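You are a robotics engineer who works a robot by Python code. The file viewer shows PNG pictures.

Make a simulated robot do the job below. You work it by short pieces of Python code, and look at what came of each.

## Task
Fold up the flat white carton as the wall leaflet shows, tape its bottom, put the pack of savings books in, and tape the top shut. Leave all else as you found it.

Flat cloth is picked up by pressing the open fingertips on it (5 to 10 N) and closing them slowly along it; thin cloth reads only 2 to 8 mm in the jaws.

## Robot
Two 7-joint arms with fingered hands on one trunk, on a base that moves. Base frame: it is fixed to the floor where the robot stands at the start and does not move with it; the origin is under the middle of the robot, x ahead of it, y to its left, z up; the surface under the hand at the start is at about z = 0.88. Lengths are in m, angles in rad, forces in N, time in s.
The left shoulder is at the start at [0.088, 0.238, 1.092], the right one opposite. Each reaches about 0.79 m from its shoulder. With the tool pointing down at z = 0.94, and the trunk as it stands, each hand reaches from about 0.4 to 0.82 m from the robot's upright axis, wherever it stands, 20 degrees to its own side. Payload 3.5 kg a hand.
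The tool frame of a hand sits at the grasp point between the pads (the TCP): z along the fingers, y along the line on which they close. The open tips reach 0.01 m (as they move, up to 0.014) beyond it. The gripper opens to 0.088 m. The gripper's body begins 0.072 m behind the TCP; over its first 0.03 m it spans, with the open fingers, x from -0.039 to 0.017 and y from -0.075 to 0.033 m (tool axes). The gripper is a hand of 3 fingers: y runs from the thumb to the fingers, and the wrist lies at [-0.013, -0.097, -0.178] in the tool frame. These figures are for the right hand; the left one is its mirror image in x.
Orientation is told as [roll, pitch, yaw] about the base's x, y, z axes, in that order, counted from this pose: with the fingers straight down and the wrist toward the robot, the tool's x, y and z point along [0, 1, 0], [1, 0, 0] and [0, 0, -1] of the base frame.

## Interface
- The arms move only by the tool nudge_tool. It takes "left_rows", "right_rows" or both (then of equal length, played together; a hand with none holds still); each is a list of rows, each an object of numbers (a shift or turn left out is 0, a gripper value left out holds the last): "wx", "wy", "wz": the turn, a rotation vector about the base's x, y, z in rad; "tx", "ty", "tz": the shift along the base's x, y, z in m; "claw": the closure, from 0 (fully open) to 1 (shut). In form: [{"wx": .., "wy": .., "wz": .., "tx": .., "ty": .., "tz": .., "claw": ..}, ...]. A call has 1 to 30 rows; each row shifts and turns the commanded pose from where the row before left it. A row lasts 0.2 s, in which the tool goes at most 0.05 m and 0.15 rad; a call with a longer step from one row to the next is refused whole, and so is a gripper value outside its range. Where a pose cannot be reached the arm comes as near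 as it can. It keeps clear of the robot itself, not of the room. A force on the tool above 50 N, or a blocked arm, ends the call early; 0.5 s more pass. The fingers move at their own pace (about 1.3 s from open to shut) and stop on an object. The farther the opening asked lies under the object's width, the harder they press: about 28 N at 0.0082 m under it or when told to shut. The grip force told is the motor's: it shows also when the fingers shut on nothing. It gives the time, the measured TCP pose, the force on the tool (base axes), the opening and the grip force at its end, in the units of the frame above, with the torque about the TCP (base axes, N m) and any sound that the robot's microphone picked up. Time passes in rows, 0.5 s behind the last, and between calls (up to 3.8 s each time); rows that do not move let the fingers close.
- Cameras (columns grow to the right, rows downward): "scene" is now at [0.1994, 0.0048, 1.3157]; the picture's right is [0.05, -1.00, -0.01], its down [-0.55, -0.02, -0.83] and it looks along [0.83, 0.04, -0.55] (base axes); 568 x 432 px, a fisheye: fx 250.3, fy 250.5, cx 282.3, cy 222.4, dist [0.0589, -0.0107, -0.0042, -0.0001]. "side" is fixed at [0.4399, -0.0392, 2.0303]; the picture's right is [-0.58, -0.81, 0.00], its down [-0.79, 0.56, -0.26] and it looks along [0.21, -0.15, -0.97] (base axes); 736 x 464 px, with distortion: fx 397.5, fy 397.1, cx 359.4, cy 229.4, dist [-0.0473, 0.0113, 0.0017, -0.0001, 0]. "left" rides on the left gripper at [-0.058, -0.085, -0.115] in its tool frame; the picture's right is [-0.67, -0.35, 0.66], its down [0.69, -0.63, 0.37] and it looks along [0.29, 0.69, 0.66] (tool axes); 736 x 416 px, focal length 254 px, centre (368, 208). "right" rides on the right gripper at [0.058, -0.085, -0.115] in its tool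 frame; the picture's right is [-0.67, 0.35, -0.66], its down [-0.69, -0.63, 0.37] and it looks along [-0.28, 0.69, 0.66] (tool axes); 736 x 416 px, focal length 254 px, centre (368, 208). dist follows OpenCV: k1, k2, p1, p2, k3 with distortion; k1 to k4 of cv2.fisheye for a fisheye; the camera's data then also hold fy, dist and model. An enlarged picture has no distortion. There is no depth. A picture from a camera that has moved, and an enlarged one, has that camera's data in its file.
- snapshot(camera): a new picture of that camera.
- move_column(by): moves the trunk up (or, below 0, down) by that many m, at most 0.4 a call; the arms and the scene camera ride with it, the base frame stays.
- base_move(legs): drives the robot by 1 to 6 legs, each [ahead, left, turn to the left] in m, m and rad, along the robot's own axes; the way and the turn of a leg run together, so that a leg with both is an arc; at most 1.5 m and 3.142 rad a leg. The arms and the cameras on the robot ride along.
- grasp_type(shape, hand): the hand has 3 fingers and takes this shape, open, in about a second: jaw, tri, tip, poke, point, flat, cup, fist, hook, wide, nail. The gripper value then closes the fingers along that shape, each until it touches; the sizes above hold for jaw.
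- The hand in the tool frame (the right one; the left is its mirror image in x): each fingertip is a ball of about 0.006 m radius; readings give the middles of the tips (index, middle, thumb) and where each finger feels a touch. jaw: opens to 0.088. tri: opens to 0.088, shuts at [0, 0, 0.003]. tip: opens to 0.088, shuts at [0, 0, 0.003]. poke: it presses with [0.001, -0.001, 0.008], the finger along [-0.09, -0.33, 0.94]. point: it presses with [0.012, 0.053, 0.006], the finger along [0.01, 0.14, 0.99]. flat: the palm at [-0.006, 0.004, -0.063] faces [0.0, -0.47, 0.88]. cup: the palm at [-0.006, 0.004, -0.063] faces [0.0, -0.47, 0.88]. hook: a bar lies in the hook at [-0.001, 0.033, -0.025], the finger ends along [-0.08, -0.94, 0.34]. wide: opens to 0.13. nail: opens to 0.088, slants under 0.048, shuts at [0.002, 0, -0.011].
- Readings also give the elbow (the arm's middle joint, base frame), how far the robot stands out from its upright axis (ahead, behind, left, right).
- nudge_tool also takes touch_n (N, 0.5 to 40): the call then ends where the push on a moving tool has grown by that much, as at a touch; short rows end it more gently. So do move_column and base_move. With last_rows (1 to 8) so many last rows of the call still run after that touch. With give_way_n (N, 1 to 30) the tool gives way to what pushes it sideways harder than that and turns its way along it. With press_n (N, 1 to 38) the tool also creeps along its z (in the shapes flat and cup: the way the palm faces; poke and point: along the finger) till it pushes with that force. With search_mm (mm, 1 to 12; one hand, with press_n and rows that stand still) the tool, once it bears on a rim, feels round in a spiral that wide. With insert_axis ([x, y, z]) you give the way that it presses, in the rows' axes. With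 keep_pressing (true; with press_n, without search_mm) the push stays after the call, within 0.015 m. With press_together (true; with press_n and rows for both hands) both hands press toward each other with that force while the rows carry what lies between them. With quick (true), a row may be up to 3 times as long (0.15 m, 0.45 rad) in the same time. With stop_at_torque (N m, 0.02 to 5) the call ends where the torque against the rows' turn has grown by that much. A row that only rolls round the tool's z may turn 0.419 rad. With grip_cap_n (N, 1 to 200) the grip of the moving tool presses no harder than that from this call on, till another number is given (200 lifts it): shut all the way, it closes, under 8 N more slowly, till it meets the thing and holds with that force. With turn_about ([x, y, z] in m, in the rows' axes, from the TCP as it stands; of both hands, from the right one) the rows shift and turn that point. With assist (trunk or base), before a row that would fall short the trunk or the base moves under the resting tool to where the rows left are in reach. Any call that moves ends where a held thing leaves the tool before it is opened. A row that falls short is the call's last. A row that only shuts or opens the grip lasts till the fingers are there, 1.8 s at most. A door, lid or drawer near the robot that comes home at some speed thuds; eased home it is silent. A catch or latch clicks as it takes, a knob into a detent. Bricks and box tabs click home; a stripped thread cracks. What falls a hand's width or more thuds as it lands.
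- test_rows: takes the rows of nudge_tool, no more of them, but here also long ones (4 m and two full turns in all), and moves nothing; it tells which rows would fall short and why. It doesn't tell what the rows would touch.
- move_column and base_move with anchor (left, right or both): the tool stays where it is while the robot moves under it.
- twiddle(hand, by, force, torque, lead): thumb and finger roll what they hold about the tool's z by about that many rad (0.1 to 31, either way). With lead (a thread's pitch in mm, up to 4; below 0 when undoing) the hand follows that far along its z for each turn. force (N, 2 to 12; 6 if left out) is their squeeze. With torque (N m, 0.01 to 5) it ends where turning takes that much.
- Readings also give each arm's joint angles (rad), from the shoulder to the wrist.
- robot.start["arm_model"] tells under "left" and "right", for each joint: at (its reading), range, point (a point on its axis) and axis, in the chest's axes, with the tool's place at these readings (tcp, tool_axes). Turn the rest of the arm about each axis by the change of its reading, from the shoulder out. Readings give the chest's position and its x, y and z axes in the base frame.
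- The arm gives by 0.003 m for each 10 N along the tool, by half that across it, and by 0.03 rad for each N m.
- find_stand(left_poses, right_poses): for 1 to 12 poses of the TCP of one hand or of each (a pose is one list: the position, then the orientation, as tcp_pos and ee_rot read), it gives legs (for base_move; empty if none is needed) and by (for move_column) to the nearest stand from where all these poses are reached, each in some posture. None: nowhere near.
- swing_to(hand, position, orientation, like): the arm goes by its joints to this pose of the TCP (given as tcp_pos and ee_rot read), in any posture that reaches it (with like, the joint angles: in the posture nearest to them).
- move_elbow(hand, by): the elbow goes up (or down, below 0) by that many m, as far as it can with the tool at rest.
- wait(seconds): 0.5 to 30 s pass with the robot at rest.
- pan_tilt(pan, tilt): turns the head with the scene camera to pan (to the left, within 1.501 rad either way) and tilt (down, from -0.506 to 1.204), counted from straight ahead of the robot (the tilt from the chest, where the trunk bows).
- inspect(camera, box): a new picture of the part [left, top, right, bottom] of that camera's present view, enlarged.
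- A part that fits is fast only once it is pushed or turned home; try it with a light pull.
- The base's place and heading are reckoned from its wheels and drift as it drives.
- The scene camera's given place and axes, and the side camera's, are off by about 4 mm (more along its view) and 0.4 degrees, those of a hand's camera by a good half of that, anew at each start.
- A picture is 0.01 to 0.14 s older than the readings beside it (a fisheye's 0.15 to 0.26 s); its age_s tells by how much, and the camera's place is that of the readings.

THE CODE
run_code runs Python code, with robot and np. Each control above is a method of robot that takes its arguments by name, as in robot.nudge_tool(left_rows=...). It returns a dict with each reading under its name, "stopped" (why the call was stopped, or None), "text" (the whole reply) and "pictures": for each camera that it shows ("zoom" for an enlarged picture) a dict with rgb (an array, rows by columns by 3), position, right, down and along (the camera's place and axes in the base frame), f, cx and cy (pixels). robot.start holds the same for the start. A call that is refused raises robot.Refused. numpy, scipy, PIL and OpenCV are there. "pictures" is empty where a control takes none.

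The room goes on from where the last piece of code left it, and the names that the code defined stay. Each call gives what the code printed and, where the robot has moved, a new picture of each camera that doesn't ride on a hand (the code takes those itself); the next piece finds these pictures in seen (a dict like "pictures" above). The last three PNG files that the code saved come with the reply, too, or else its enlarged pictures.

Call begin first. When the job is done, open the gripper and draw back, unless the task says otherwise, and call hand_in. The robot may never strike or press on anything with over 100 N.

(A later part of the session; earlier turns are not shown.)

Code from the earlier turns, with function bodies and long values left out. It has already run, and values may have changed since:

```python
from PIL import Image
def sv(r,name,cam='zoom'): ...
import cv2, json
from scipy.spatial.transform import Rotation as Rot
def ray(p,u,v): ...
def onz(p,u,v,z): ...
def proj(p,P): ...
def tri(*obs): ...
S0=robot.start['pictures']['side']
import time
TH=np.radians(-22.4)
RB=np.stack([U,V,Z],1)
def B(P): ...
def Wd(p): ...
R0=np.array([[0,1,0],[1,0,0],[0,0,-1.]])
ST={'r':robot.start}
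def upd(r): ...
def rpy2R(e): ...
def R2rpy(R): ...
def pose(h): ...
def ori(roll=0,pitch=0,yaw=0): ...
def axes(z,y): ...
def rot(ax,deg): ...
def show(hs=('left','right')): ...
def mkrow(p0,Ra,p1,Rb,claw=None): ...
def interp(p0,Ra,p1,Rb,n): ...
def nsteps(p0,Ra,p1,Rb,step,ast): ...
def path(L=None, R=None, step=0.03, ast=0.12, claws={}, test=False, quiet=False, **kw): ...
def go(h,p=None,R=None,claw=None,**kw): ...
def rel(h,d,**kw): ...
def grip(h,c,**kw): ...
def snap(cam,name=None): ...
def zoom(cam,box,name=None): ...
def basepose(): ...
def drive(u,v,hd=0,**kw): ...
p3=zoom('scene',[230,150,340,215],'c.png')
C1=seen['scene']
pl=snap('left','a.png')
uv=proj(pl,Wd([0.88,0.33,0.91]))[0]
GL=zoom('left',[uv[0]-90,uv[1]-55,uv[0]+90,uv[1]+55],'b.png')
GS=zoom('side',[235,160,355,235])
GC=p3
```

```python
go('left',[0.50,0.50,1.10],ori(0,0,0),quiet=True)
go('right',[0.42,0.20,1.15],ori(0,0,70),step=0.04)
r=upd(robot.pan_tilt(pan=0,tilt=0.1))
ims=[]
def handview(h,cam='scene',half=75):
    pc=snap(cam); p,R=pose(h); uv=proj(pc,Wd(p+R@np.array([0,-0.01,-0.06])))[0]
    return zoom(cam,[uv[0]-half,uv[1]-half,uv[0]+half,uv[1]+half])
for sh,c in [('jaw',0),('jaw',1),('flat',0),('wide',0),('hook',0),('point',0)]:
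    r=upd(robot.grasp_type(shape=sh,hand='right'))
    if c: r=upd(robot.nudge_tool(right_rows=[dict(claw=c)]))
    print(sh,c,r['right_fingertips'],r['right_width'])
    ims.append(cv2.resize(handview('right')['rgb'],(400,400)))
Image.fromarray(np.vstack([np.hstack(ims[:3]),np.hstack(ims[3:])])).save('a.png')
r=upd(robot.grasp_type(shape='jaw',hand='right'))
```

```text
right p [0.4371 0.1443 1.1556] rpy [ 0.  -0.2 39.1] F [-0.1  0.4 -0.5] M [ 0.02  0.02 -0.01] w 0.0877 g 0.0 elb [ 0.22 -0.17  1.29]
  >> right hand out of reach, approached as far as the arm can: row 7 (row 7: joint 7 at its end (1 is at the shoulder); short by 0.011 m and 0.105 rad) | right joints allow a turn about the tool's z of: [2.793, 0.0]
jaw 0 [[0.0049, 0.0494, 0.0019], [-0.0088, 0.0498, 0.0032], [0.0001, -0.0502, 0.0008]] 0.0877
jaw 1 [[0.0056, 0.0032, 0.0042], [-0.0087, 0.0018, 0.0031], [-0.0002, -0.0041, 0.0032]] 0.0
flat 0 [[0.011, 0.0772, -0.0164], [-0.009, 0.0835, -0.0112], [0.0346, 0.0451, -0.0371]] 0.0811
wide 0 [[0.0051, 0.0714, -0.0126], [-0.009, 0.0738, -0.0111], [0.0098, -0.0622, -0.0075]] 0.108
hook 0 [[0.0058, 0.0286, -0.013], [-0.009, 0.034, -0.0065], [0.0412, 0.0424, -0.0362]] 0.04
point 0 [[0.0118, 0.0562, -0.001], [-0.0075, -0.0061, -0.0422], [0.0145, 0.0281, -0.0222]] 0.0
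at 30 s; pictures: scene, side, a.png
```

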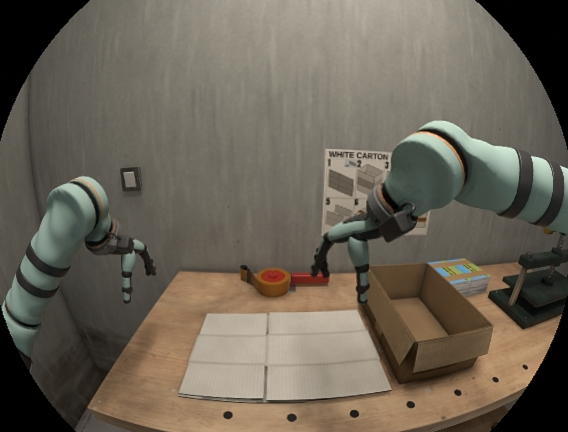

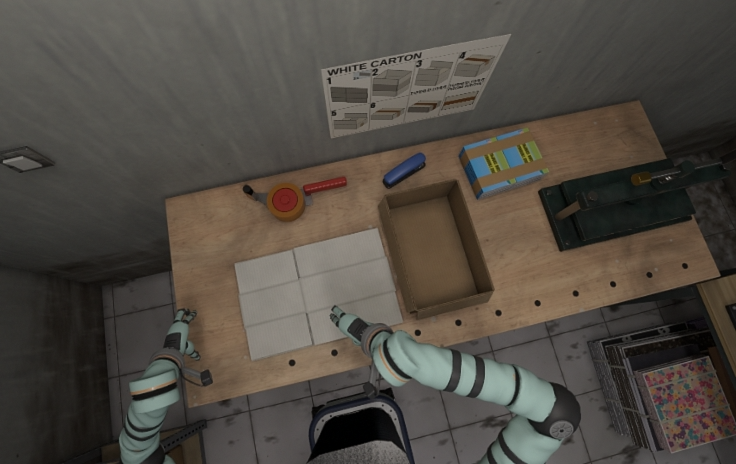

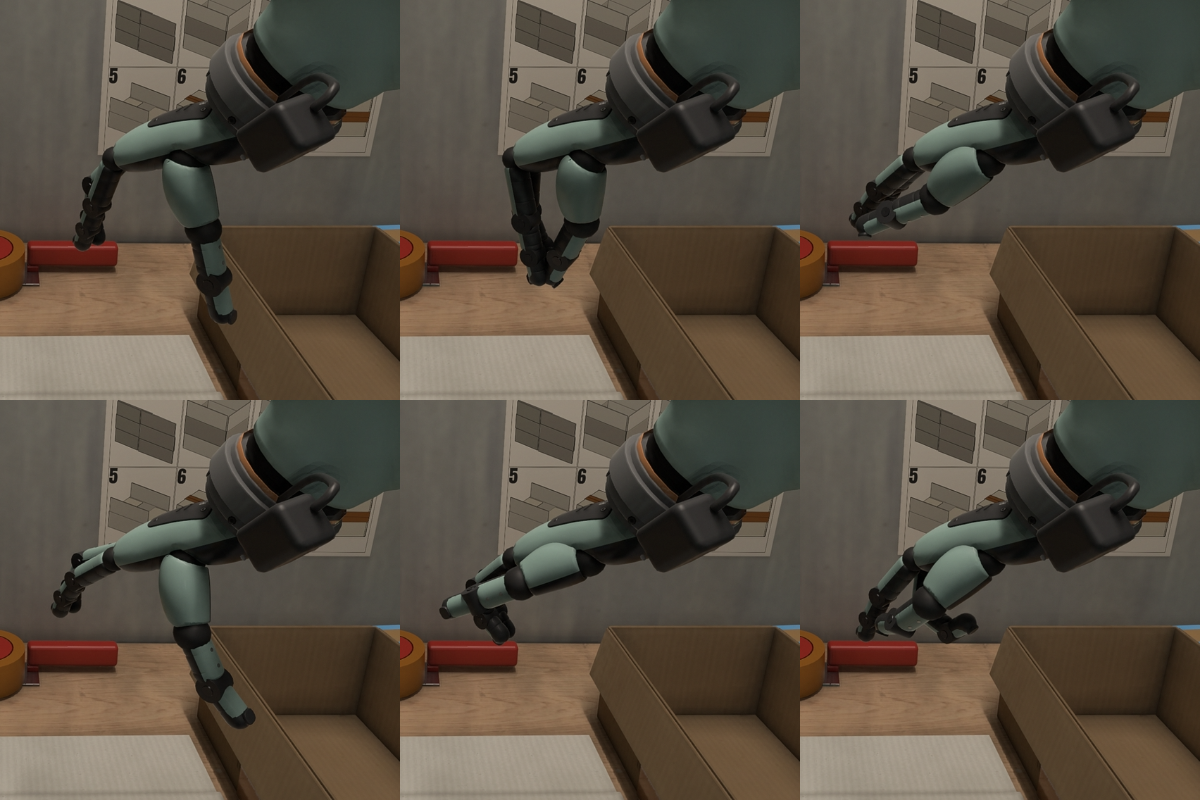

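```python
from scipy.optimize import least_squares
AM=robot.start['arm_model']
def rodr(a,t):
    K=np.array([[0,-a[2],a[1]],[a[2],0,-a[0]],[-a[1],a[0],0]]);return np.eye(3)+np.sin(t)*K+(1-np.cos(t))*K@K
MD={h:dict(at=np.array(m['at']),rg=np.array(m['range']),pt=np.array(m['point']),ax=np.array([np.array(a)/np.linalg.norm(a) for a in m['axis']]),tcp=np.array(m['tcp']),ta=np.array(m['tool_axes']).T) for h,m in AM.items()}
def chest():
    r=ST['r']; return B(r['chest position']), RB.T@np.array(r['chest axes']).T
def fk(h,q,ch=None,full=False):
    m=MD[h];cp,cR=ch or chest();R=cR.copy();t=cp.copy();P=[];A=[]
    for i in range(7):
        P.append(R@m['pt'][i]+t);A.append(R@m['ax'][i])
        Ri=rodr(m['ax'][i],q[i]-m['at'][i]);t=t+R@(m['pt'][i]-Ri@m['pt'][i]);R=R@Ri
    p=R@m['tcp']+t;Rt=R@m['ta']
    return (p,Rt,np.array(P),np.array(A)) if full else (p,Rt)
def ikstep(h,q,p,R,ch=None,it=40,center=0.0):
    m=MD[h];lo=m['rg'][:,0]+0.04;hi=m['rg'][:,1]-0.04;q=np.clip(np.array(q,float),lo,hi)
    for k in range(it):
        pp,RR,P,A=fk(h,q,ch,True)
        e=np.r_[p-pp,0.3*Rot.from_matrix(R@RR.T).as_rotvec()]
        if np.linalg.norm(e)<2e-4 and (center==0 or k>3): break
        J=np.vstack([np.cross(A,pp-P).T,0.3*A.T])
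        w=np.ones(7)
        for _ in range(3):
            Jw=J*w;Ji=(w[:,None]*Jw.T)@np.linalg.inv(Jw@Jw.T+1e-4*np.eye(6));dq=Ji@e
            if center and k<=3:
                x=(q-(lo+hi)/2)/((hi-lo)/2);g=-center*x**7*w;dq=dq+g-Ji@J@g
            bad=((q>=hi-1e-6)&(dq>0))|((q<=lo+1e-6)&(dq<0))
            if not bad.any(): break
            w[bad]=0
        s=np.abs(dq).max()
        if s>0.4: dq*=0.4/s
        q=np.clip(q+dq,lo,hi)
    pp,RR=fk(h,q,ch);err=np.linalg.norm(np.r_[p-pp,0.3*Rot.from_matrix(R@RR.T).as_rotvec()])
    return q,err
def margin(h,q): m=MD[h];return float(np.minimum(q-m['rg'][:,0],m['rg'][:,1]-q).min())
def qnow(h): return np.array(ST['r'][h+'_joint angles'])
def iks(h,p,R,ch=None,n=40,seed=0):
    rng=np.random.default_rng(seed);m=MD[h];out=[]
    for k in range(n):
        q0=rng.uniform(m['rg'][:,0],m['rg'][:,1]); 
        if k%2==0: q0[:4]=[1.3,1.1,(-0.8),1.8]
        q,e=ikstep(h,q0,np.array(p,float),R,ch)
        if e<1e-3:
            for _ in range(4): q,e=ikstep(h,q,np.array(p,float),R,ch,center=0.15)
            if e<1e-3 and all(np.abs(q-o).max()>0.6 for o in out): out.append(q)
    return sorted(out,key=lambda q:-margin(h,q))
def follow(h,q,wps,ch=None,step=0.03,ast=0.15):
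    cur=fk(h,q,ch);mm=margin(h,q);emax=0;qs=[]
    for p,R in wps:
        p=np.array(p,float)
        for t in interp(*cur,p,R,nsteps(*cur,p,R,step,ast)):
            q,e=ikstep(h,q,*t,ch,center=0.08);emax=max(emax,e);mm=min(mm,margin(h,q))
        cur=(p,R);qs.append(q)
    return emax,mm,qs
def postures(h,wps,ch=None,n=30):
    res=[]
    for q in iks(h,*wps[0],ch,n):
        e,mm,qs=follow(h,q,wps[1:],ch);el=fk(h,q,ch,True)[2][3]
        res.append((e,mm,q,el,qs))
    res.sort(key=lambda x:(x[0]>2e-3,-x[1] if x[0]<=2e-3 else x[0]))
    for e,mm,q,el,qs in res[:5]: print(h,'err %.3f margin %.2f'%(e,mm),q.round(2),'elb',el.round(2),'end',qs[-1].round(2) if qs else '')
    return res
def swing(h,p,R,like=None):
    kw={} if like is None else dict(like=[float(x) for x in like])
    r=upd(robot.swing_to(hand=h,position=[float(x) for x in Wd(p)],orientation=[float(x) for x in R2rpy(RB@R)],**kw));show([h]);print('  q',qnow(h).round(2),r['stopped']);return r
for h in ('left','right'):
    p,R=fk(h,qnow(h));p2,R2=pose(h);print(h,p-p2,np.degrees(Rot.from_matrix(R@R2.T).magnitude()))
t=time.time();postures('right',[([0.55,0.1,0.95],ori(0,0,45))]);print(time.time()-t)
postures('left',[([0.55,0.45,0.95],ori(0,0,-45))]);
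print(chest())
```

```text
left [-0.0028  0.0021  0.0036] 0.2828466470918066
right [-0.0031 -0.      0.0025] 0.34615287679591233
right err 0.000 margin 0.96 [ 1.28  0.86 -0.68  1.55  1.71 -1.51  0.49] elb [ 0.29 -0.16  1.04] end 
right err 0.000 margin 0.62 [ 1.1   0.29  0.04  1.54  1.45 -2.24  0.5 ] elb [ 0.29 -0.04  0.94] end 
right err 0.000 margin 0.59 [ 2.08  1.04 -1.97  1.56  2.2  -0.62  0.13] elb [ 0.28 -0.15  1.22] end 
right err 0.000 margin 0.26 [ 1.27  0.85 -0.66  1.55 -2.33  1.53  2.74] elb [ 0.29 -0.16  1.03] end 
right err 0.000 margin 0.23 [ 2.29  0.92 -2.34  1.55 -0.67  0.42  2.65] elb [ 0.28 -0.11  1.27] end 
1.0363333225250244
left err 0.000 margin 1.01 [ 1.18  0.97 -0.56  1.48  1.85 -1.54  0.26] elb [0.25 0.65 1.04] end 
left err 0.000 margin 0.55 [ 1.15  0.93 -0.48  1.48 -2.28  1.61  2.46] elb [0.25 0.65 1.02] end 
left err 0.000 margin 0.53 [ 1.91  1.22 -1.8   1.5   2.33 -0.78 -0.13] elb [0.24 0.65 1.2 ] end 
left err 0.000 margin 0.49 [ 2.06  1.18 -2.03  1.5  -1.    0.68  2.52] elb [0.24 0.64 1.22] end 
left err 0.000 margin 0.48 [ 1.08  0.35  0.25  1.48  1.55 -2.38  0.36] elb [0.27 0.52 0.94] end 
(array([-0.0279,  0.2245,  1.0974]), array([[ 0.9786, -0.0157,  0.2051],
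       [ 0.0153,  0.9999,  0.0035],
       [-0.2052, -0.0004,  0.9787]]))
at 30 s; pictures: none, as the robot has not moved
```

```python
res=postures('right',[([0.48,0.02,1.18],ori(0,0,10)),([0.56,0.1,0.9],ori(0,0,0)),([0.56,0.3,1.05],ori(0,0,0))])
good=[x for x in res if x[2][4]>0 and x[0]<2e-3]
swing('right',[0.48,0.02,1.18],ori(0,0,10),good[0][2])
upd(robot.pan_tilt(pan=0,tilt=0.55))
go('left',[0.56,0.52,0.92],ori(0,0,0),claw=0.3)
r=rel('left',[0,0,-0.045],step=0.003,touch_n=2)
print(r['left_fingertips'])
rel('left',[0,0,0.04])
CZ1=zoom('scene',[170,150,290,290],'a.png');CZ2=zoom('scene',[280,150,400,290],'b.png')
```

```text
right err 0.000 margin 0.70 [ 2.04  1.33 -1.16  1.71  2.16 -1.78  1.29] elb [ 0.22 -0.21  1.24] end [ 2.02  0.39 -1.29  1.09  1.72 -1.71  1.69]
right err 0.000 margin 0.49 [ 2.48  1.36 -1.77  1.71  2.22 -1.45  1.12] elb [ 0.18 -0.2   1.3 ] end [ 2.14  0.41 -1.53  1.09  1.86 -1.53  1.65]
right err 0.000 margin 0.10 [ 2.25  1.36 -1.45  1.72 -1.92  1.61 -2.9 ] elb [ 0.2  -0.21  1.27] end [ 2.24  0.41 -1.71  1.09 -1.97  1.4  -2.33]
right err 0.000 margin 0.04 [ 2.17 -0.28  1.34  1.71 -0.22 -2.5   0.02] elb [0.26 0.18 1.18] end [ 1.62 -0.26  0.14  1.06  0.47 -2.23  1.24]
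right err 0.000 margin 0.04 [ 2.24 -0.29  1.44  1.71  0.99  2.37  1.27] elb [0.25 0.19 1.19] end [ 1.62 -0.27  0.17  1.07  1.99  2.23  2.78]
right p [0.4794 0.0207 1.1798] rpy [ 0.3  0.2 10. ] F [-0.1 -0.2 -0.1] M [-0.02  0.    0.  ] w 0.0878 g 0.1 elb [ 0.22 -0.21  1.24]
  q [ 2.08  1.34 -1.19  1.72  2.18 -1.78  1.29] None
left p [0.5605 0.5212 0.9207] rpy [-0.2 -0.1 -0.3] F [ 0.3  0.  -0.2] M [-0.03 -0.02 -0.03] w 0.0624 g 0.1 elb [0.23 0.63 0.95]
  >> left joints allow a turn about the tool's z of: [1.745, -2.094]
STOPPED stopped in row 12 (left hand): the force on the tool changed by as much as was asked; the commanded pose now lies on the row's line, as far along as the tool got
left p [0.5613 0.5193 0.8898] rpy [-0.2 -0.1 -0.3] F [ 1.1  0.4 -0.2] M [ 0.01 -0.03  0.  ] w 0.0624 g 0.1 elb [0.22 0.63 0.94]
  >> left joints allow a turn about the tool's z of: [1.745, -2.094] | stopped in row 12 (left hand): the force on the tool changed by as much as was asked; the commanded pose now lies on the row's line, as far along as the tool got
[[-0.0052, 0.0358, 0.0042], [0.0092, 0.0368, 0.0031], [-0.0002, -0.0376, 0.0028]]
left p [0.5613 0.5181 0.9314] rpy [-0.2 -0.1 -0.3] F [-0.7  0.4 -0.3] M [-0.    0.03  0.  ] w 0.0624 g 0.0 elb [0.23 0.63 0.96]
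  >> left joints allow a turn about the tool's z of: [1.745, -1.047]
at 42 s; pictures: scene, side, a.png, b.png
```

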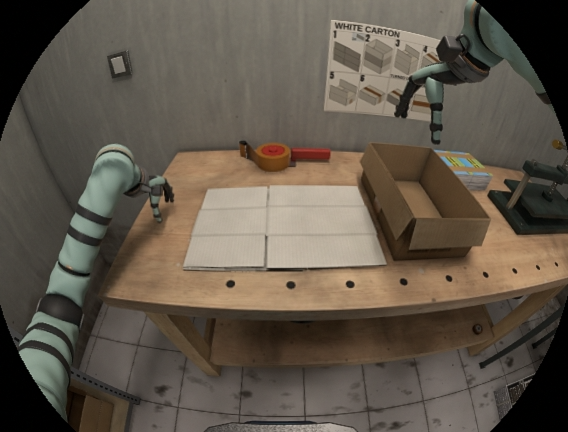

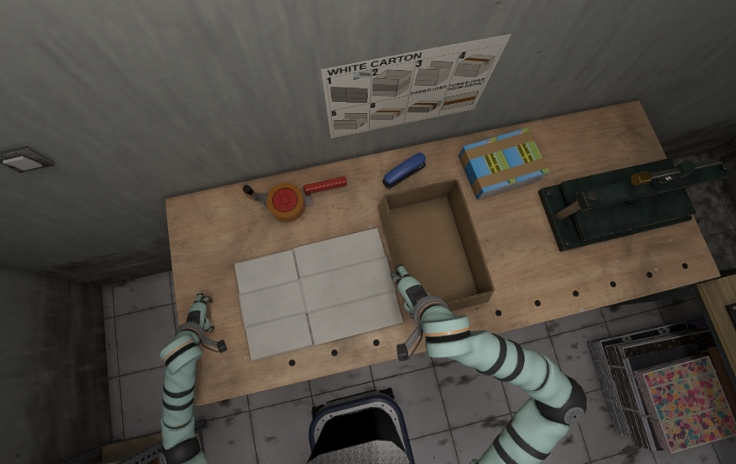

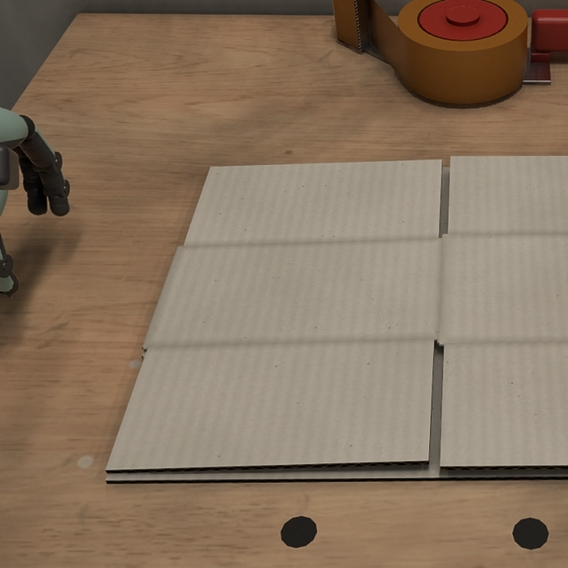

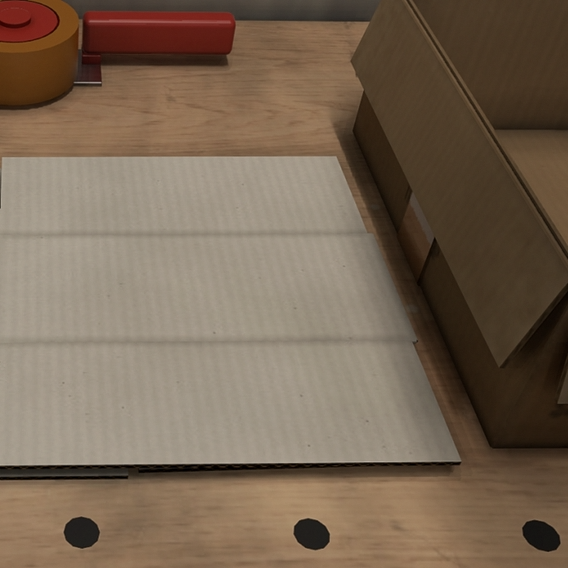

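```python
ZT=0.880
for n,p,uv,z in [('bottom flap near left',CZ1,(106,481),0.882),('A near',CZ1,(143,348),0.887),('A far',CZ1,(179,247),0.887),('D near',CZ1,(439,343),0.895),('D far',CZ1,(442,236),0.895),('far left',CZ1,(211,167),0.89),('far mid',CZ1,(450,156),0.895),('near mid',CZ1,(441,465),0.895),
   ('C near',CZ2,(418,342),0.895),('C far',CZ2,(373,234),0.895),('near right',CZ2,(460,462),0.895),('far right',CZ2,(336,156),0.895),('B slot',CZ2,(133,477),0.882),('brown foot near',CZ2,(492,446),0.88),('brown foot far',CZ2,(354,133),0.88),('h1',CZ1,(298,531),0.88),('h2',CZ1,(530,533),0.88),('h3',CZ2,(311,533),0.88),('h4',CZ2,(541,535),0.88)]:
    print(n,B(onz(p,*uv,z)))
SZ=zoom('side',[225,215,415,370],'a.png')
PZ=zoom('side',[450,115,570,210]);
PC=zoom('scene',[425,135,505,205],'b.png')
```

```text
bottom flap near left [0.4232 0.4423 0.882 ]
A near [0.5169 0.4484 0.887 ]
A far [0.6114 0.4515 0.887 ]
D near [0.5165 0.2676 0.895 ]
D far [0.6165 0.2718 0.895 ]
far left [0.7    0.4502 0.89  ]
far mid [0.71   0.2715 0.895 ]
near mid [0.4273 0.261  0.895 ]
C near [0.5215 0.0096 0.895 ]
C far [0.6234 0.0128 0.895 ]
near right [0.4329 0.0112 0.895 ]
far right [0.7154 0.019  0.895 ]
B slot [0.4295 0.1853 0.882 ]
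brown foot near [ 0.4554 -0.0181  0.88  ]
brown foot far [ 0.7694 -0.0098  0.88  ]
h1 [0.3953 0.3338 0.88  ]
h2 [0.3962 0.2137 0.88  ]
h3 [0.3974 0.0943 0.88  ]
h4 [ 0.3982 -0.0246  0.88  ]
at 42 s; pictures: a.png, b.png
```

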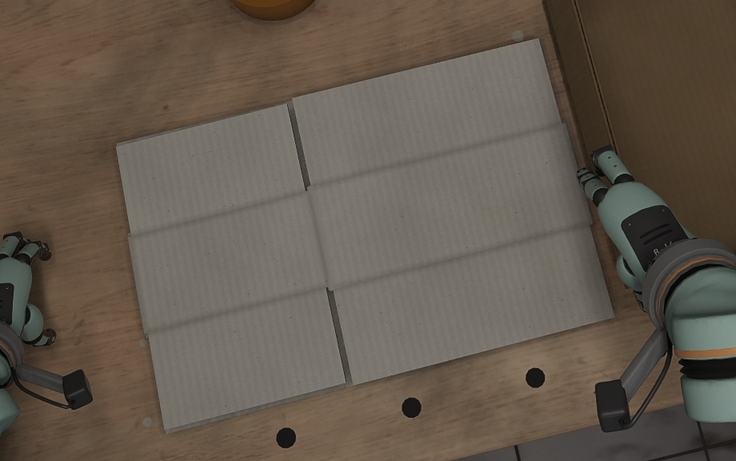

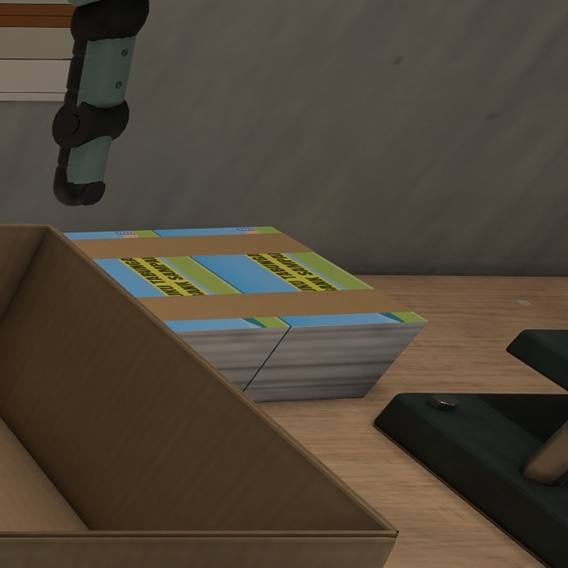

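```python
b=onz(PZ,206,412,0.88);print('pack bottom near left',B(b),'far left',B(onz(PZ,117,206,0.88)))
for z in (0.93,0.935,0.94,0.945):
    print(z,[B(onz(PZ,*uv,z))[:2] for uv in [(234,377),(143,157),(453,64),(554,277)]])
print('scene', B(onz(PC,362,397,0.88)),[ (z,B(onz(PC,428,321,z))[:2],B(onz(PC,274,227,z))[:2]) for z in (0.93,0.935,0.94)])
# gun
for n,obs in [('roller top',[(GS,73,179),(GC,69,223),(GL,244,228)]),('hub top',[(GS,307,244),(GC,220,262),(GL,512,72)]),('blade tip top',[(GS,104,221),(GC,81,241),(GL,289,237)]),('blade tip bot',[(GS,131,254),(GC,87,310),(GL,368,298)]),('blade root top',[(GS,118,198),(GC,94,234),(GL,292,210)]),('plate corner',[(GS,479,274),(GC,335,348)]),('handle end top',[(GS,681,122),(GC,506,259)]),('handle front top',[(GS,421,172),(GC,313,259)])]:
    X,e=tri(*obs);X2,e2=tri(*obs[1:]) if len(obs)>2 else (X,e);print(n,B(X),e,B(X2),e2)
```

```text
pack bottom near left [ 0.7304 -0.3127  0.88  ] far left [ 0.8822 -0.2989  0.88  ]
0.93 [array([ 0.7349, -0.3173]), array([ 0.8912, -0.3064]), array([ 0.9088, -0.5221]), array([ 0.7528, -0.5339])]
0.935 [array([ 0.7335, -0.3152]), array([ 0.8891, -0.3044]), array([ 0.9066, -0.5191]), array([ 0.7513, -0.5309])]
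0.94 [array([ 0.7321, -0.3132]), array([ 0.8869, -0.3024]), array([ 0.9044, -0.5162]), array([ 0.7498, -0.5278])]
0.945 [array([ 0.7307, -0.3111]), array([ 0.8848, -0.3004]), array([ 0.9021, -0.5132]), array([ 0.7483, -0.5248])]
scene [ 0.7595 -0.5068  0.88  ] [(0.93, array([ 0.7874, -0.5416]), array([ 0.9477, -0.5292])), (0.935, array([ 0.7786, -0.5313]), array([ 0.9367, -0.5191])), (0.94, array([ 0.7697, -0.521 ]), array([ 0.9257, -0.5089]))]
roller top [0.9003 0.3674 0.9378] [0.0082, 0.0068, 0.0035] [0.8673 0.365  0.957 ] [0.002, 0.002]
hub top [0.8418 0.2626 0.9402] [0.0072, 0.0072, 0.0027] [0.8172 0.2671 0.9566] [0.0008, 0.0008]
blade tip top [0.8761 0.3558 0.9366] [0.0075, 0.0071, 0.0032] [0.8448 0.3539 0.9558] [0.0024, 0.0024]
blade tip bot [0.8771 0.3562 0.8846] [0.008, 0.0075, 0.0035] [0.8523 0.3557 0.9024] [0.0026, 0.0026]
blade root top [0.8863 0.3482 0.9366] [0.0083, 0.0075, 0.0033] [0.8514 0.3468 0.9576] [0.0021, 0.0021]
plate corner [0.8282 0.1881 0.8884] [0.0071, 0.0071] [0.8282 0.1881 0.8884] [0.0071, 0.0071]
handle end top [0.8671 0.0763 0.933 ] [0.0083, 0.0083] [0.8671 0.0763 0.933 ] [0.0083, 0.0083]
handle front top [0.8705 0.2031 0.9304] [0.0069, 0.0069] [0.8705 0.2031 0.9304] [0.0069, 0.0069]
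at 42 s; pictures: none, as the robot has not moved
```

```python
go('left',[0.564,0.440,0.915],ori(0,0,0),quiet=True)
r=rel('left',[0,0,-0.03],step=0.002,touch_n=2.5)
r=upd(robot.nudge_tool(left_rows=[mkrow(np.zeros(3),np.eye(3),np.array([0,0.007,0]),np.eye(3))]*10,press_n=3)); show(['left'])
rel('left',[0,0,0.05])
```

```text
STOPPED stopped in row 10 (left hand): the force on the tool changed by as much as was asked; the commanded pose now lies on the row's line, as far along as the tool got
left p [0.5634 0.4412 0.8969] rpy [-0.1 -0.1 -0.3] F [ 0.3  0.5 -0.1] M [-0.01 -0.04  0.04] w 0.0624 g 0.1 elb [0.25 0.59 0.94]
  >> left joints allow a turn about the tool's z of: [1.92, -1.92] | stopped in row 10 (left hand): the force on the tool changed by as much as was asked; the commanded pose now lies on the row's line, as far along as the tool got
left p [0.5626 0.5124 0.8896] rpy [-0.1 -0.1 -0.3] F [-0.7 -0.9  3.3] M [ 0.01 -0.13 -0.07] w 0.0624 g 0.1 elb [0.22 0.63 0.94]
  >> left_touch: [[-0.008, 0.0408, 0.0095], [0.0083, 0.0369, 0.0095], -] | left joints allow a turn about the tool's z of: [1.745, -2.094]
left p [0.5608 0.5127 0.9382] rpy [-0.1  0.  -0.4] F [-0.5  0.1 -0.3] M [-0.03  0.02  0.  ] w 0.0628 g 0.1 elb [0.24 0.63 0.97]
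  >> left joints allow a turn about the tool's z of: [1.745, -1.222]
at 49 s; pictures: scene, side
```

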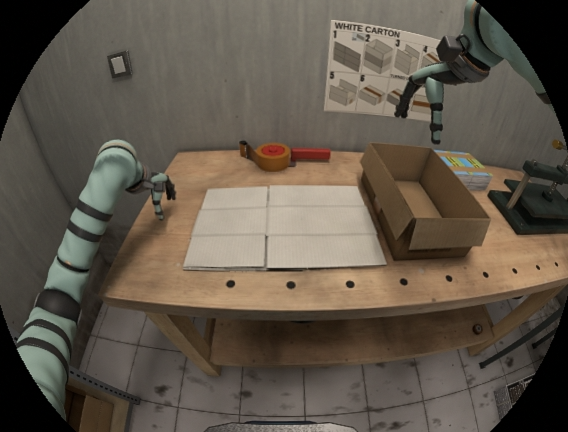

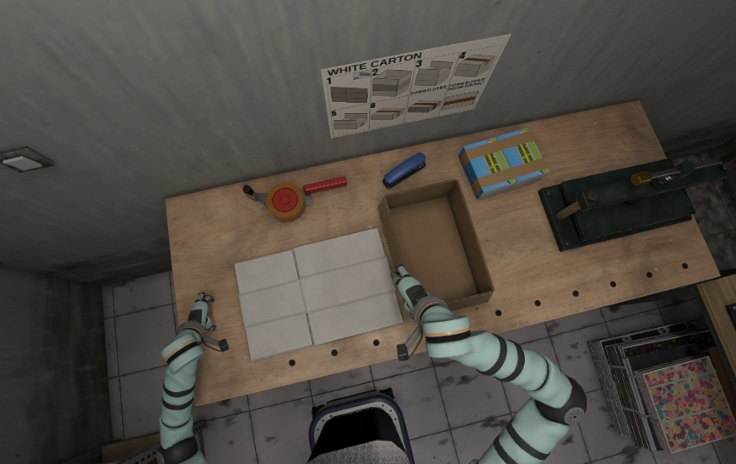

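```python
def rows_of(d,n,claw=None): return [mkrow(np.zeros(3),np.eye(3),np.array(d,float)/n,np.eye(3),claw) for _ in range(n)]
def nudge(h,rows,**kw):
    r=upd(robot.nudge_tool(**{h+'_rows':rows},**kw)); show([h]); return r
go('left',[0.564,0.430,0.92],ori(0,0,0),quiet=True)
go('left',[0.564,0.430,0.901],ori(0,0,0),step=0.005,quiet=True)
r=nudge('left',rows_of([0,0,0],10),press_n=3.5,keep_pressing=True)
r=nudge('left',rows_of([0,0,0],3)+rows_of([0,0.07,0],14),press_n=3.5)
rel('left',[0,0,0.05])
```

```text
left p [0.5638 0.4301 0.8987] rpy [-0.2 -0.1 -0.1] F [ 0.  -0.5  3.3] M [ 0.05 -0.14  0.03] w 0.0617 g 0.0 elb [0.26 0.59 0.95]
  >> left_mean force: [-0.02, 0.13, 2.59] | left_still pressing with: 3.5 | left_touch: [-, [0.0058, 0.0369, 0.0099], -] | right_mean force: [0.11, -0.13, 0.15] | left joints allow a turn about the tool's z of: [1.92, -1.92]
left p [0.5629 0.4994 0.8908] rpy [-0.4  0.1 -0.2] F [-0.7 -0.9  2.3] M [ 0.03 -0.1  -0.03] w 0.0622 g 0.0 elb [0.23 0.63 0.95]
  >> left_touch: [-, [0.0099, 0.0366, 0.009], -] | left joints allow a turn about the tool's z of: [1.745, -2.094]
left p [0.5633 0.4997 0.9394] rpy [-0.3  0.2 -0.1] F [-0.  -0.2 -0.4] M [ 0.01 -0.03 -0.03] w 0.063 g 0.1 elb [0.24 0.63 0.97]
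  >> left joints allow a turn about the tool's z of: [1.745, -1.222]
at 59 s; pictures: scene, side
```

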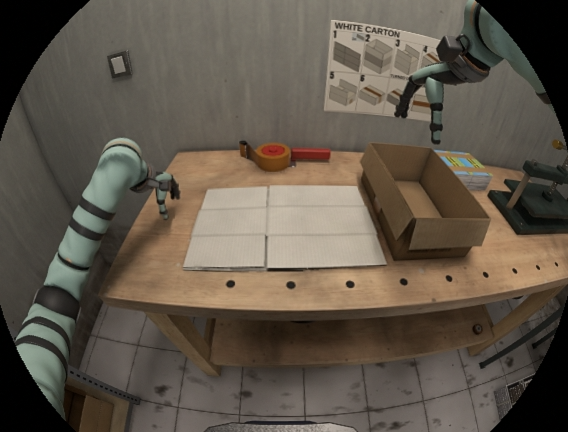

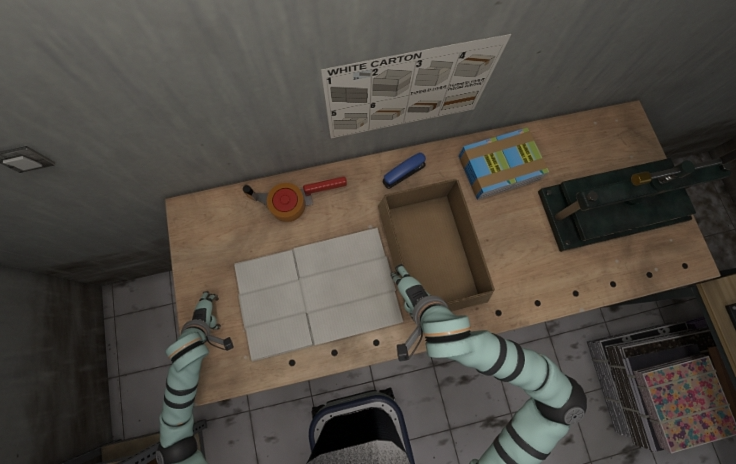

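```python
go('left',[0.564,0.428,0.92],ori(0,0,0),quiet=True)
go('left',[0.564,0.428,0.900],ori(0,0,0),step=0.005,quiet=True)
r=nudge('left',rows_of([0,0,0],10),press_n=10,keep_pressing=True)
r=nudge('left',rows_of([0,0,0],2)+rows_of([0,0.012,0],6)+rows_of([0,0,0],3),press_n=10,keep_pressing=True)
z1=zoom('scene',[170,150,290,290],'a.png')
print(B(onz(z1,106,481,0.882)))
```

```text
left p [0.5655 0.4296 0.8965] rpy [-0.2 -0.4  0.2] F [-0.4  2.6  9.2] M [ 0.06 -0.3   0.06] w 0.0591 g 0.2 elb [0.25 0.59 0.95]
  >> left_mean force: [0.84, 1.16, 8.61] | left_still pressing with: 10 | left_touch: [-, [0.0062, 0.0368, 0.0105], -] | right_mean force: [0.1, 0.14, 0.01] | left joints allow a turn about the tool's z of: [1.92, -1.92]
left p [0.5641 0.4376 0.8969] rpy [-0.3 -0.3 -0.2] F [-0.9 -4.5  9.6] M [ 0.01 -0.29 -0.12] w 0.0611 g 0.0 elb [0.25 0.6  0.95]
  >> left_mean force: [-1.38, -3.21, 10.12] | left_still pressing with: 10 | left_touch: [-, [0.0068, 0.0372, 0.0095], [-0.0036, -0.0423, 0.0095]] | right_mean force: [0.13, -0.23, 0.0] | left joints allow a turn about the tool's z of: [1.92, -1.92]
[0.4229 0.4417 0.882 ]
at 66 s; pictures: scene, side, a.png
```

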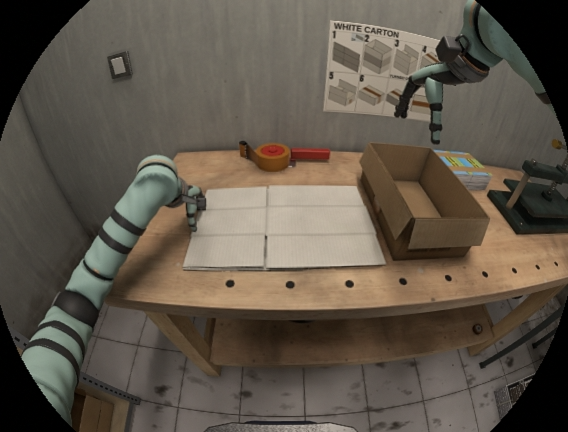

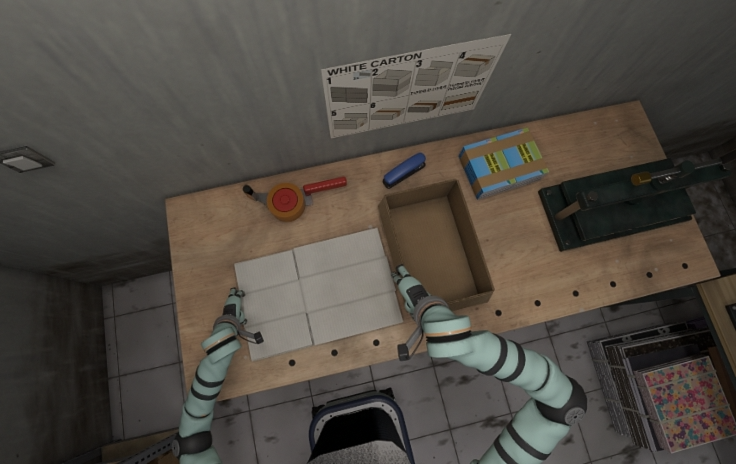

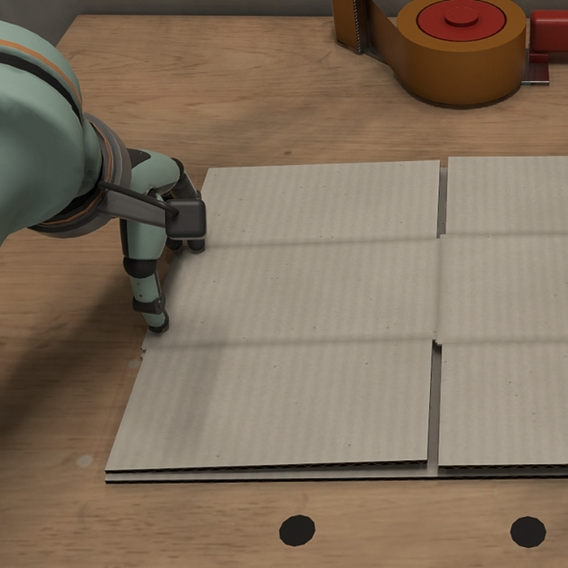

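```python
rel('left',[0,0,0.04],quiet=True)
go('left',[0.52,0.58,1.0],ori(0,0,-20),quiet=True)
path(R=[([0.42,0.08,1.10],ori(0,0,0)),([0.39,0.04,0.98],ori(0,-15,0))],claws={'right':1})
pr=snap('right','a.png')
z2=zoom('scene',[340,170,440,290],'b.png')
z3=zoom('side',[370,270,450,340],'c.png')
```

```text
right p [0.3931 0.045  1.0028] rpy [  0.1 -12.3  -0. ] F [-0.6 -0.6 -0.4] M [-0.01  0.03 -0.03] w 0.0231 g 0.1 elb [ 0.21 -0.25  1.15]
  >> right hand out of reach, approached as far as the arm can: row 9 (row 9: joint 4 at its end (1 is at the shoulder); short by 0.024 m and 0.052 rad) | right joints allow a turn about the tool's z of: [0.524, -2.443]
at 71 s; pictures: scene, side, a.png, b.png, c.png
```

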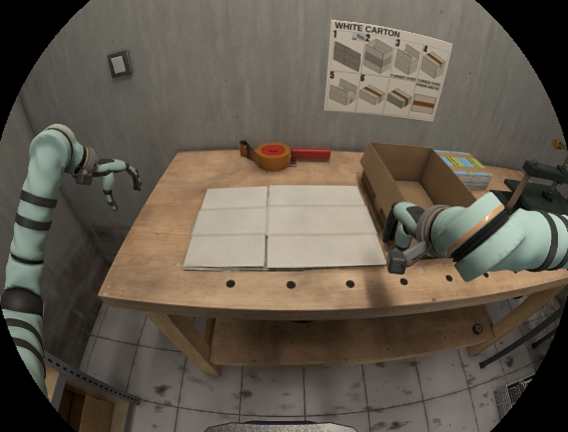

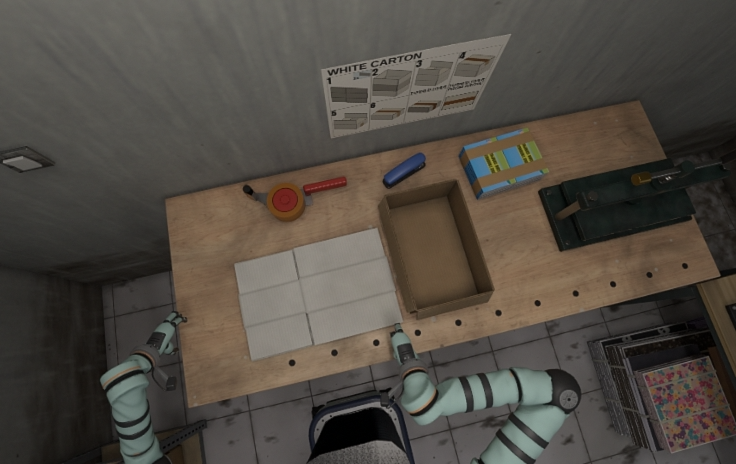

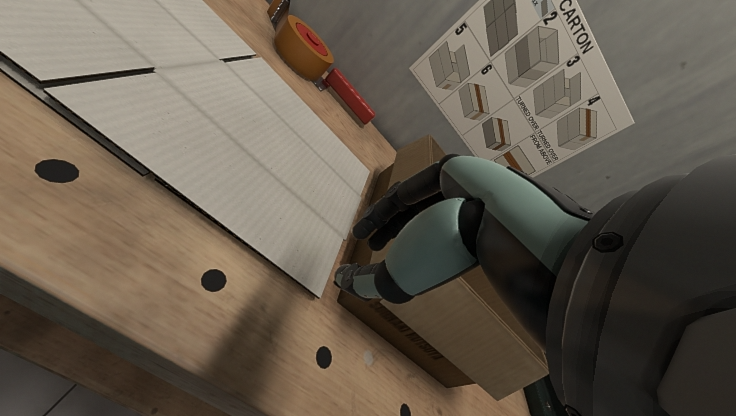

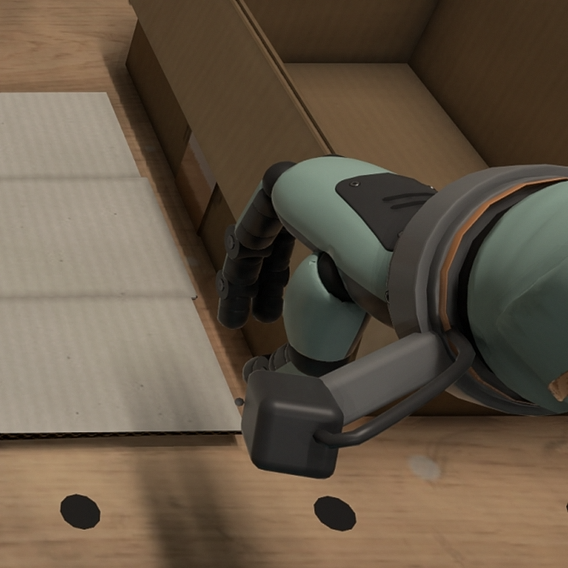

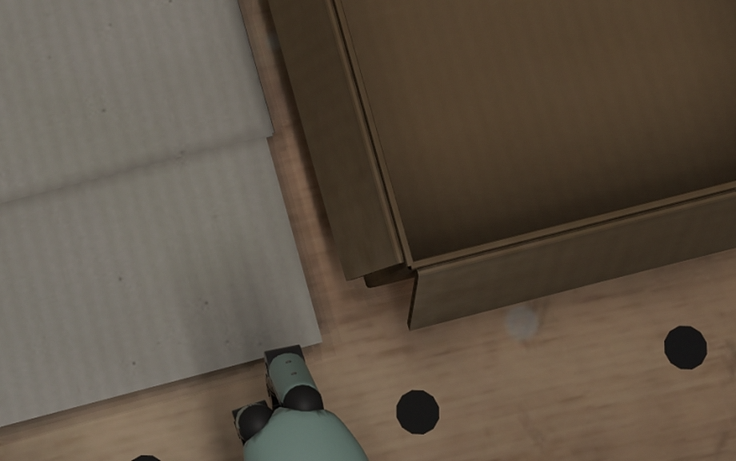

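```python
drive(-0.135,0.2244,0.013)
grip('right',1)
go('right',[0.405,0.0,0.93],ori(-15,-10,0))
pr=snap('right','a.png')
z2=zoom('scene',[330,170,410,260],'b.png')
z3=zoom('side',[370,270,450,340],'c.png')
print(B(onz(z3,320,343,0.895)))
```

```text
base [-0.1386  0.2186  0.019 ] None
right p [0.3226 0.0455 1.0013] rpy [ -0.1 -12.3   0.1] F [-0.7  0.3  0.2] M [ 0.   -0.01  0.  ] w 0.0 g 28.2 elb [ 0.14 -0.25  1.15]
  >> left_mean force: [-0.11, 0.09, 0.1] | right_mean force: [0.07, 0.11, -0.23] | right joints allow a turn about the tool's z of: [0.524, -2.443]
right p [ 0.4068 -0.0011  0.9312] rpy [-15.   -9.8  -0.1] F [-0.3  0.9 -0.5] M [ 0.03 -0.01 -0.01] w 0.0 g 28.4 elb [ 0.17 -0.23  1.1 ]
  >> right joints allow a turn about the tool's z of: [0.698, -2.793]
[0.4284 0.0055 0.895 ]
at 76 s; pictures: scene, side, a.png, b.png, c.png
```

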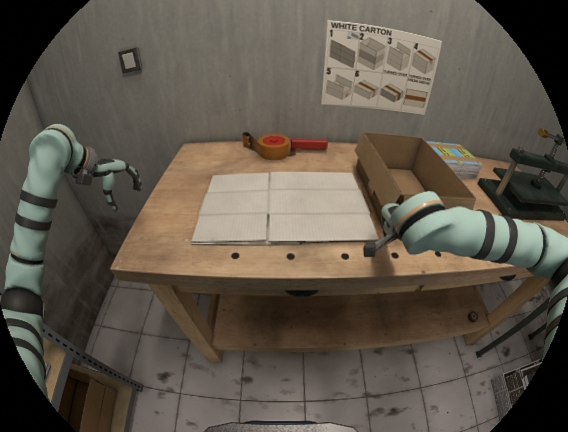

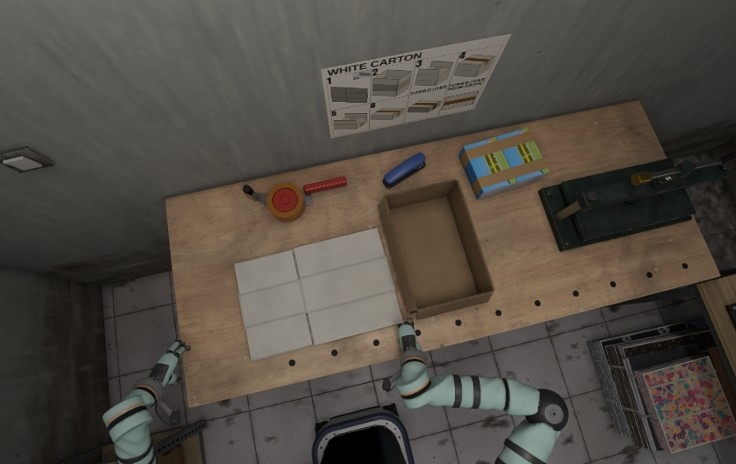

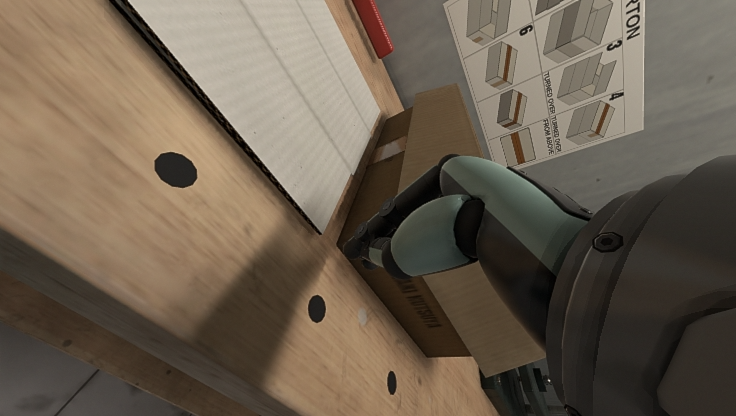

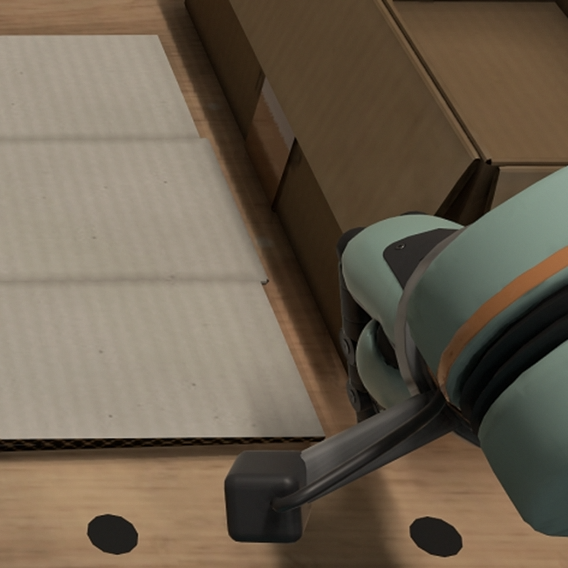

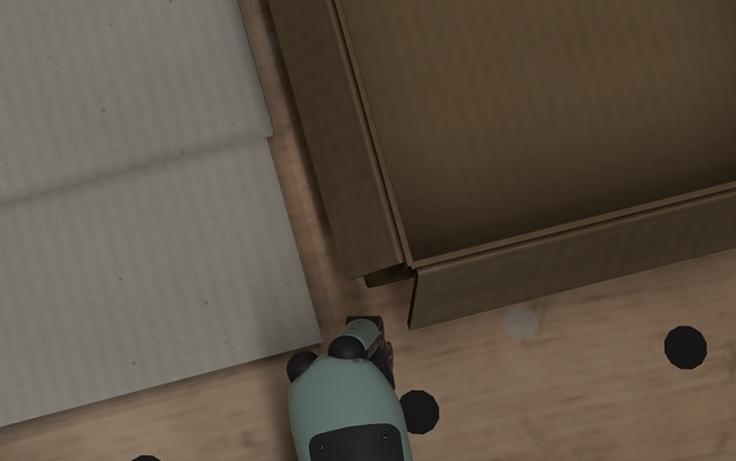

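```python
c=B(onz(pr,321,234,0.892));print(c, B(onz(pr,175,169,0.88)),B(onz(pr,317,308,0.88)), B(tri((pr,321,234),(z2,325,438))[0]))
path(R=[([c[0]-0.015,c[1]-0.016,0.894],ori(-15,-10,0)),([c[0]+0.005,c[1]-0.016,0.894],None)],step=0.008,quiet=True)
rel('right',[0.008,0.045,0],step=0.005,touch_n=6)
pr=snap('right','a.png')
z3=zoom('side',[225,200,425,370],'c.png')
```

```text
[0.4356 0.0023 0.892 ] [0.3956 0.0896 0.88  ] [ 0.3977 -0.0327  0.88  ] [0.4073 0.0233 0.9203]
right p [0.4478 0.033  0.8936] rpy [-15.  -10.1  -0.1] F [ 0.1 -1.   0.3] M [ 0.02 -0.01 -0.02] w 0.0 g 27.9 elb [ 0.2  -0.2   1.07]
  >> right joints allow a turn about the tool's z of: [0.698, -3.142]
at 82 s; pictures: scene, side, a.png, c.png
```

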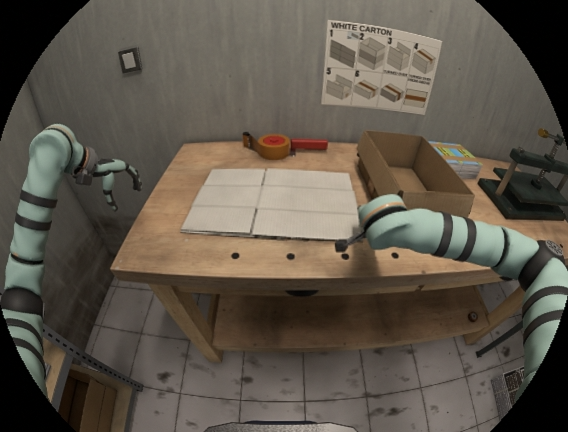

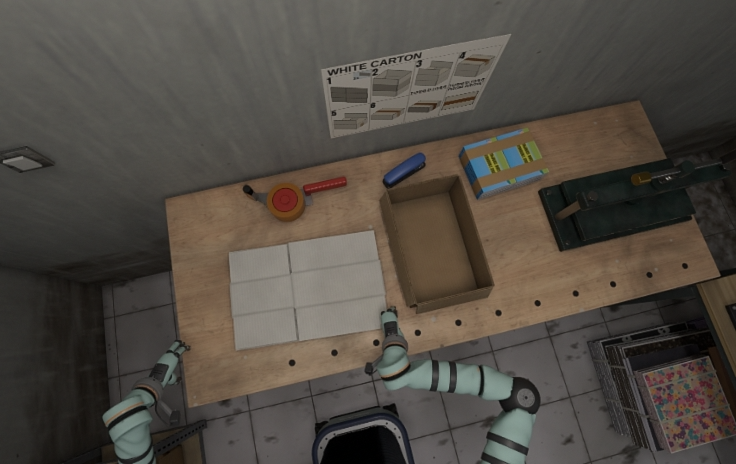

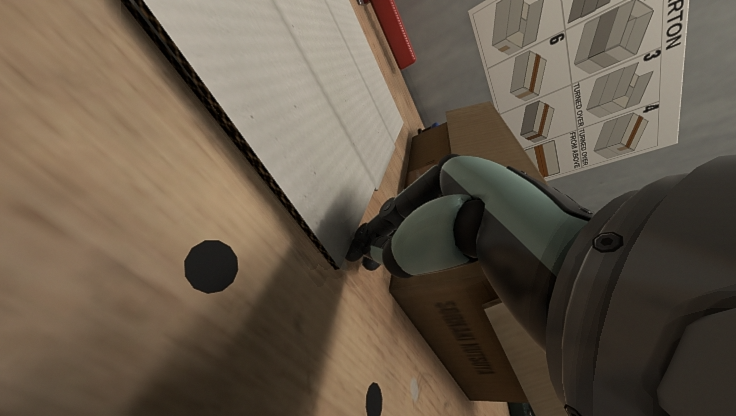

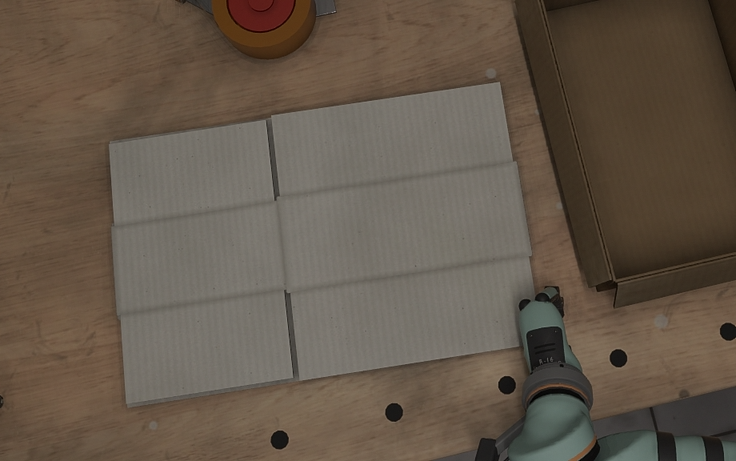

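```python
for n,uv in [('C near',(531,256)),('C far',(516,162)),('A near',(117,318)),('A far',(112,225)),('far right',(500,83))]:
    print(n,B(onz(z3,*uv,0.893)))
print('brown flap',B(onz(z3,590,288,0.92)),B(onz(z3,517,10,0.92)))
print('hand cam C near',B(onz(pr,376,191,0.893)), B(onz(pr,211,266,0.88)))
rel('right',[0,-0.006,0.0],quiet=True)
rel('right',[0,0.03,0.06],quiet=True)
r=upd(robot.move_elbow(hand='right',by=0.08));show(['right'])
go('right',[0.605,0.05,0.94],ori(-30,0,0))
pr=snap('right','a.png')
z2=zoom('scene',[310,140,410,240],'b.png')
```

```text
C near [0.5131 0.0345 0.893 ]
C far [0.6145 0.0256 0.893 ]
A near [0.5494 0.4697 0.893 ]
A far [0.6466 0.4607 0.893 ]
far right [0.7042 0.0215 0.893 ]
brown flap [ 0.4657 -0.0141  0.92  ] [ 0.7737 -0.0136  0.92  ]
hand cam C near [0.5216 0.0311 0.893 ] [0.3966 0.0878 0.88  ]
right p [0.4493 0.0577 0.9522] rpy [-15.  -10.1  -0.1] F [ 0.2  0.4 -0.1] M [0.02 0.01 0.01] w 0.0 g 28.6 elb [ 0.21 -0.16  1.18]
right p [0.6038 0.05   0.9418] rpy [-29.7   0.1   0.3] F [-0.3  0.1  0.4] M [ 0.01 -0.01  0.01] w 0.0 g 27.8 elb [ 0.27 -0.03  1.14]
  >> right joints allow a turn about the tool's z of: [0.698, -0.698]
at 87 s; pictures: scene, side, a.png, b.png
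```

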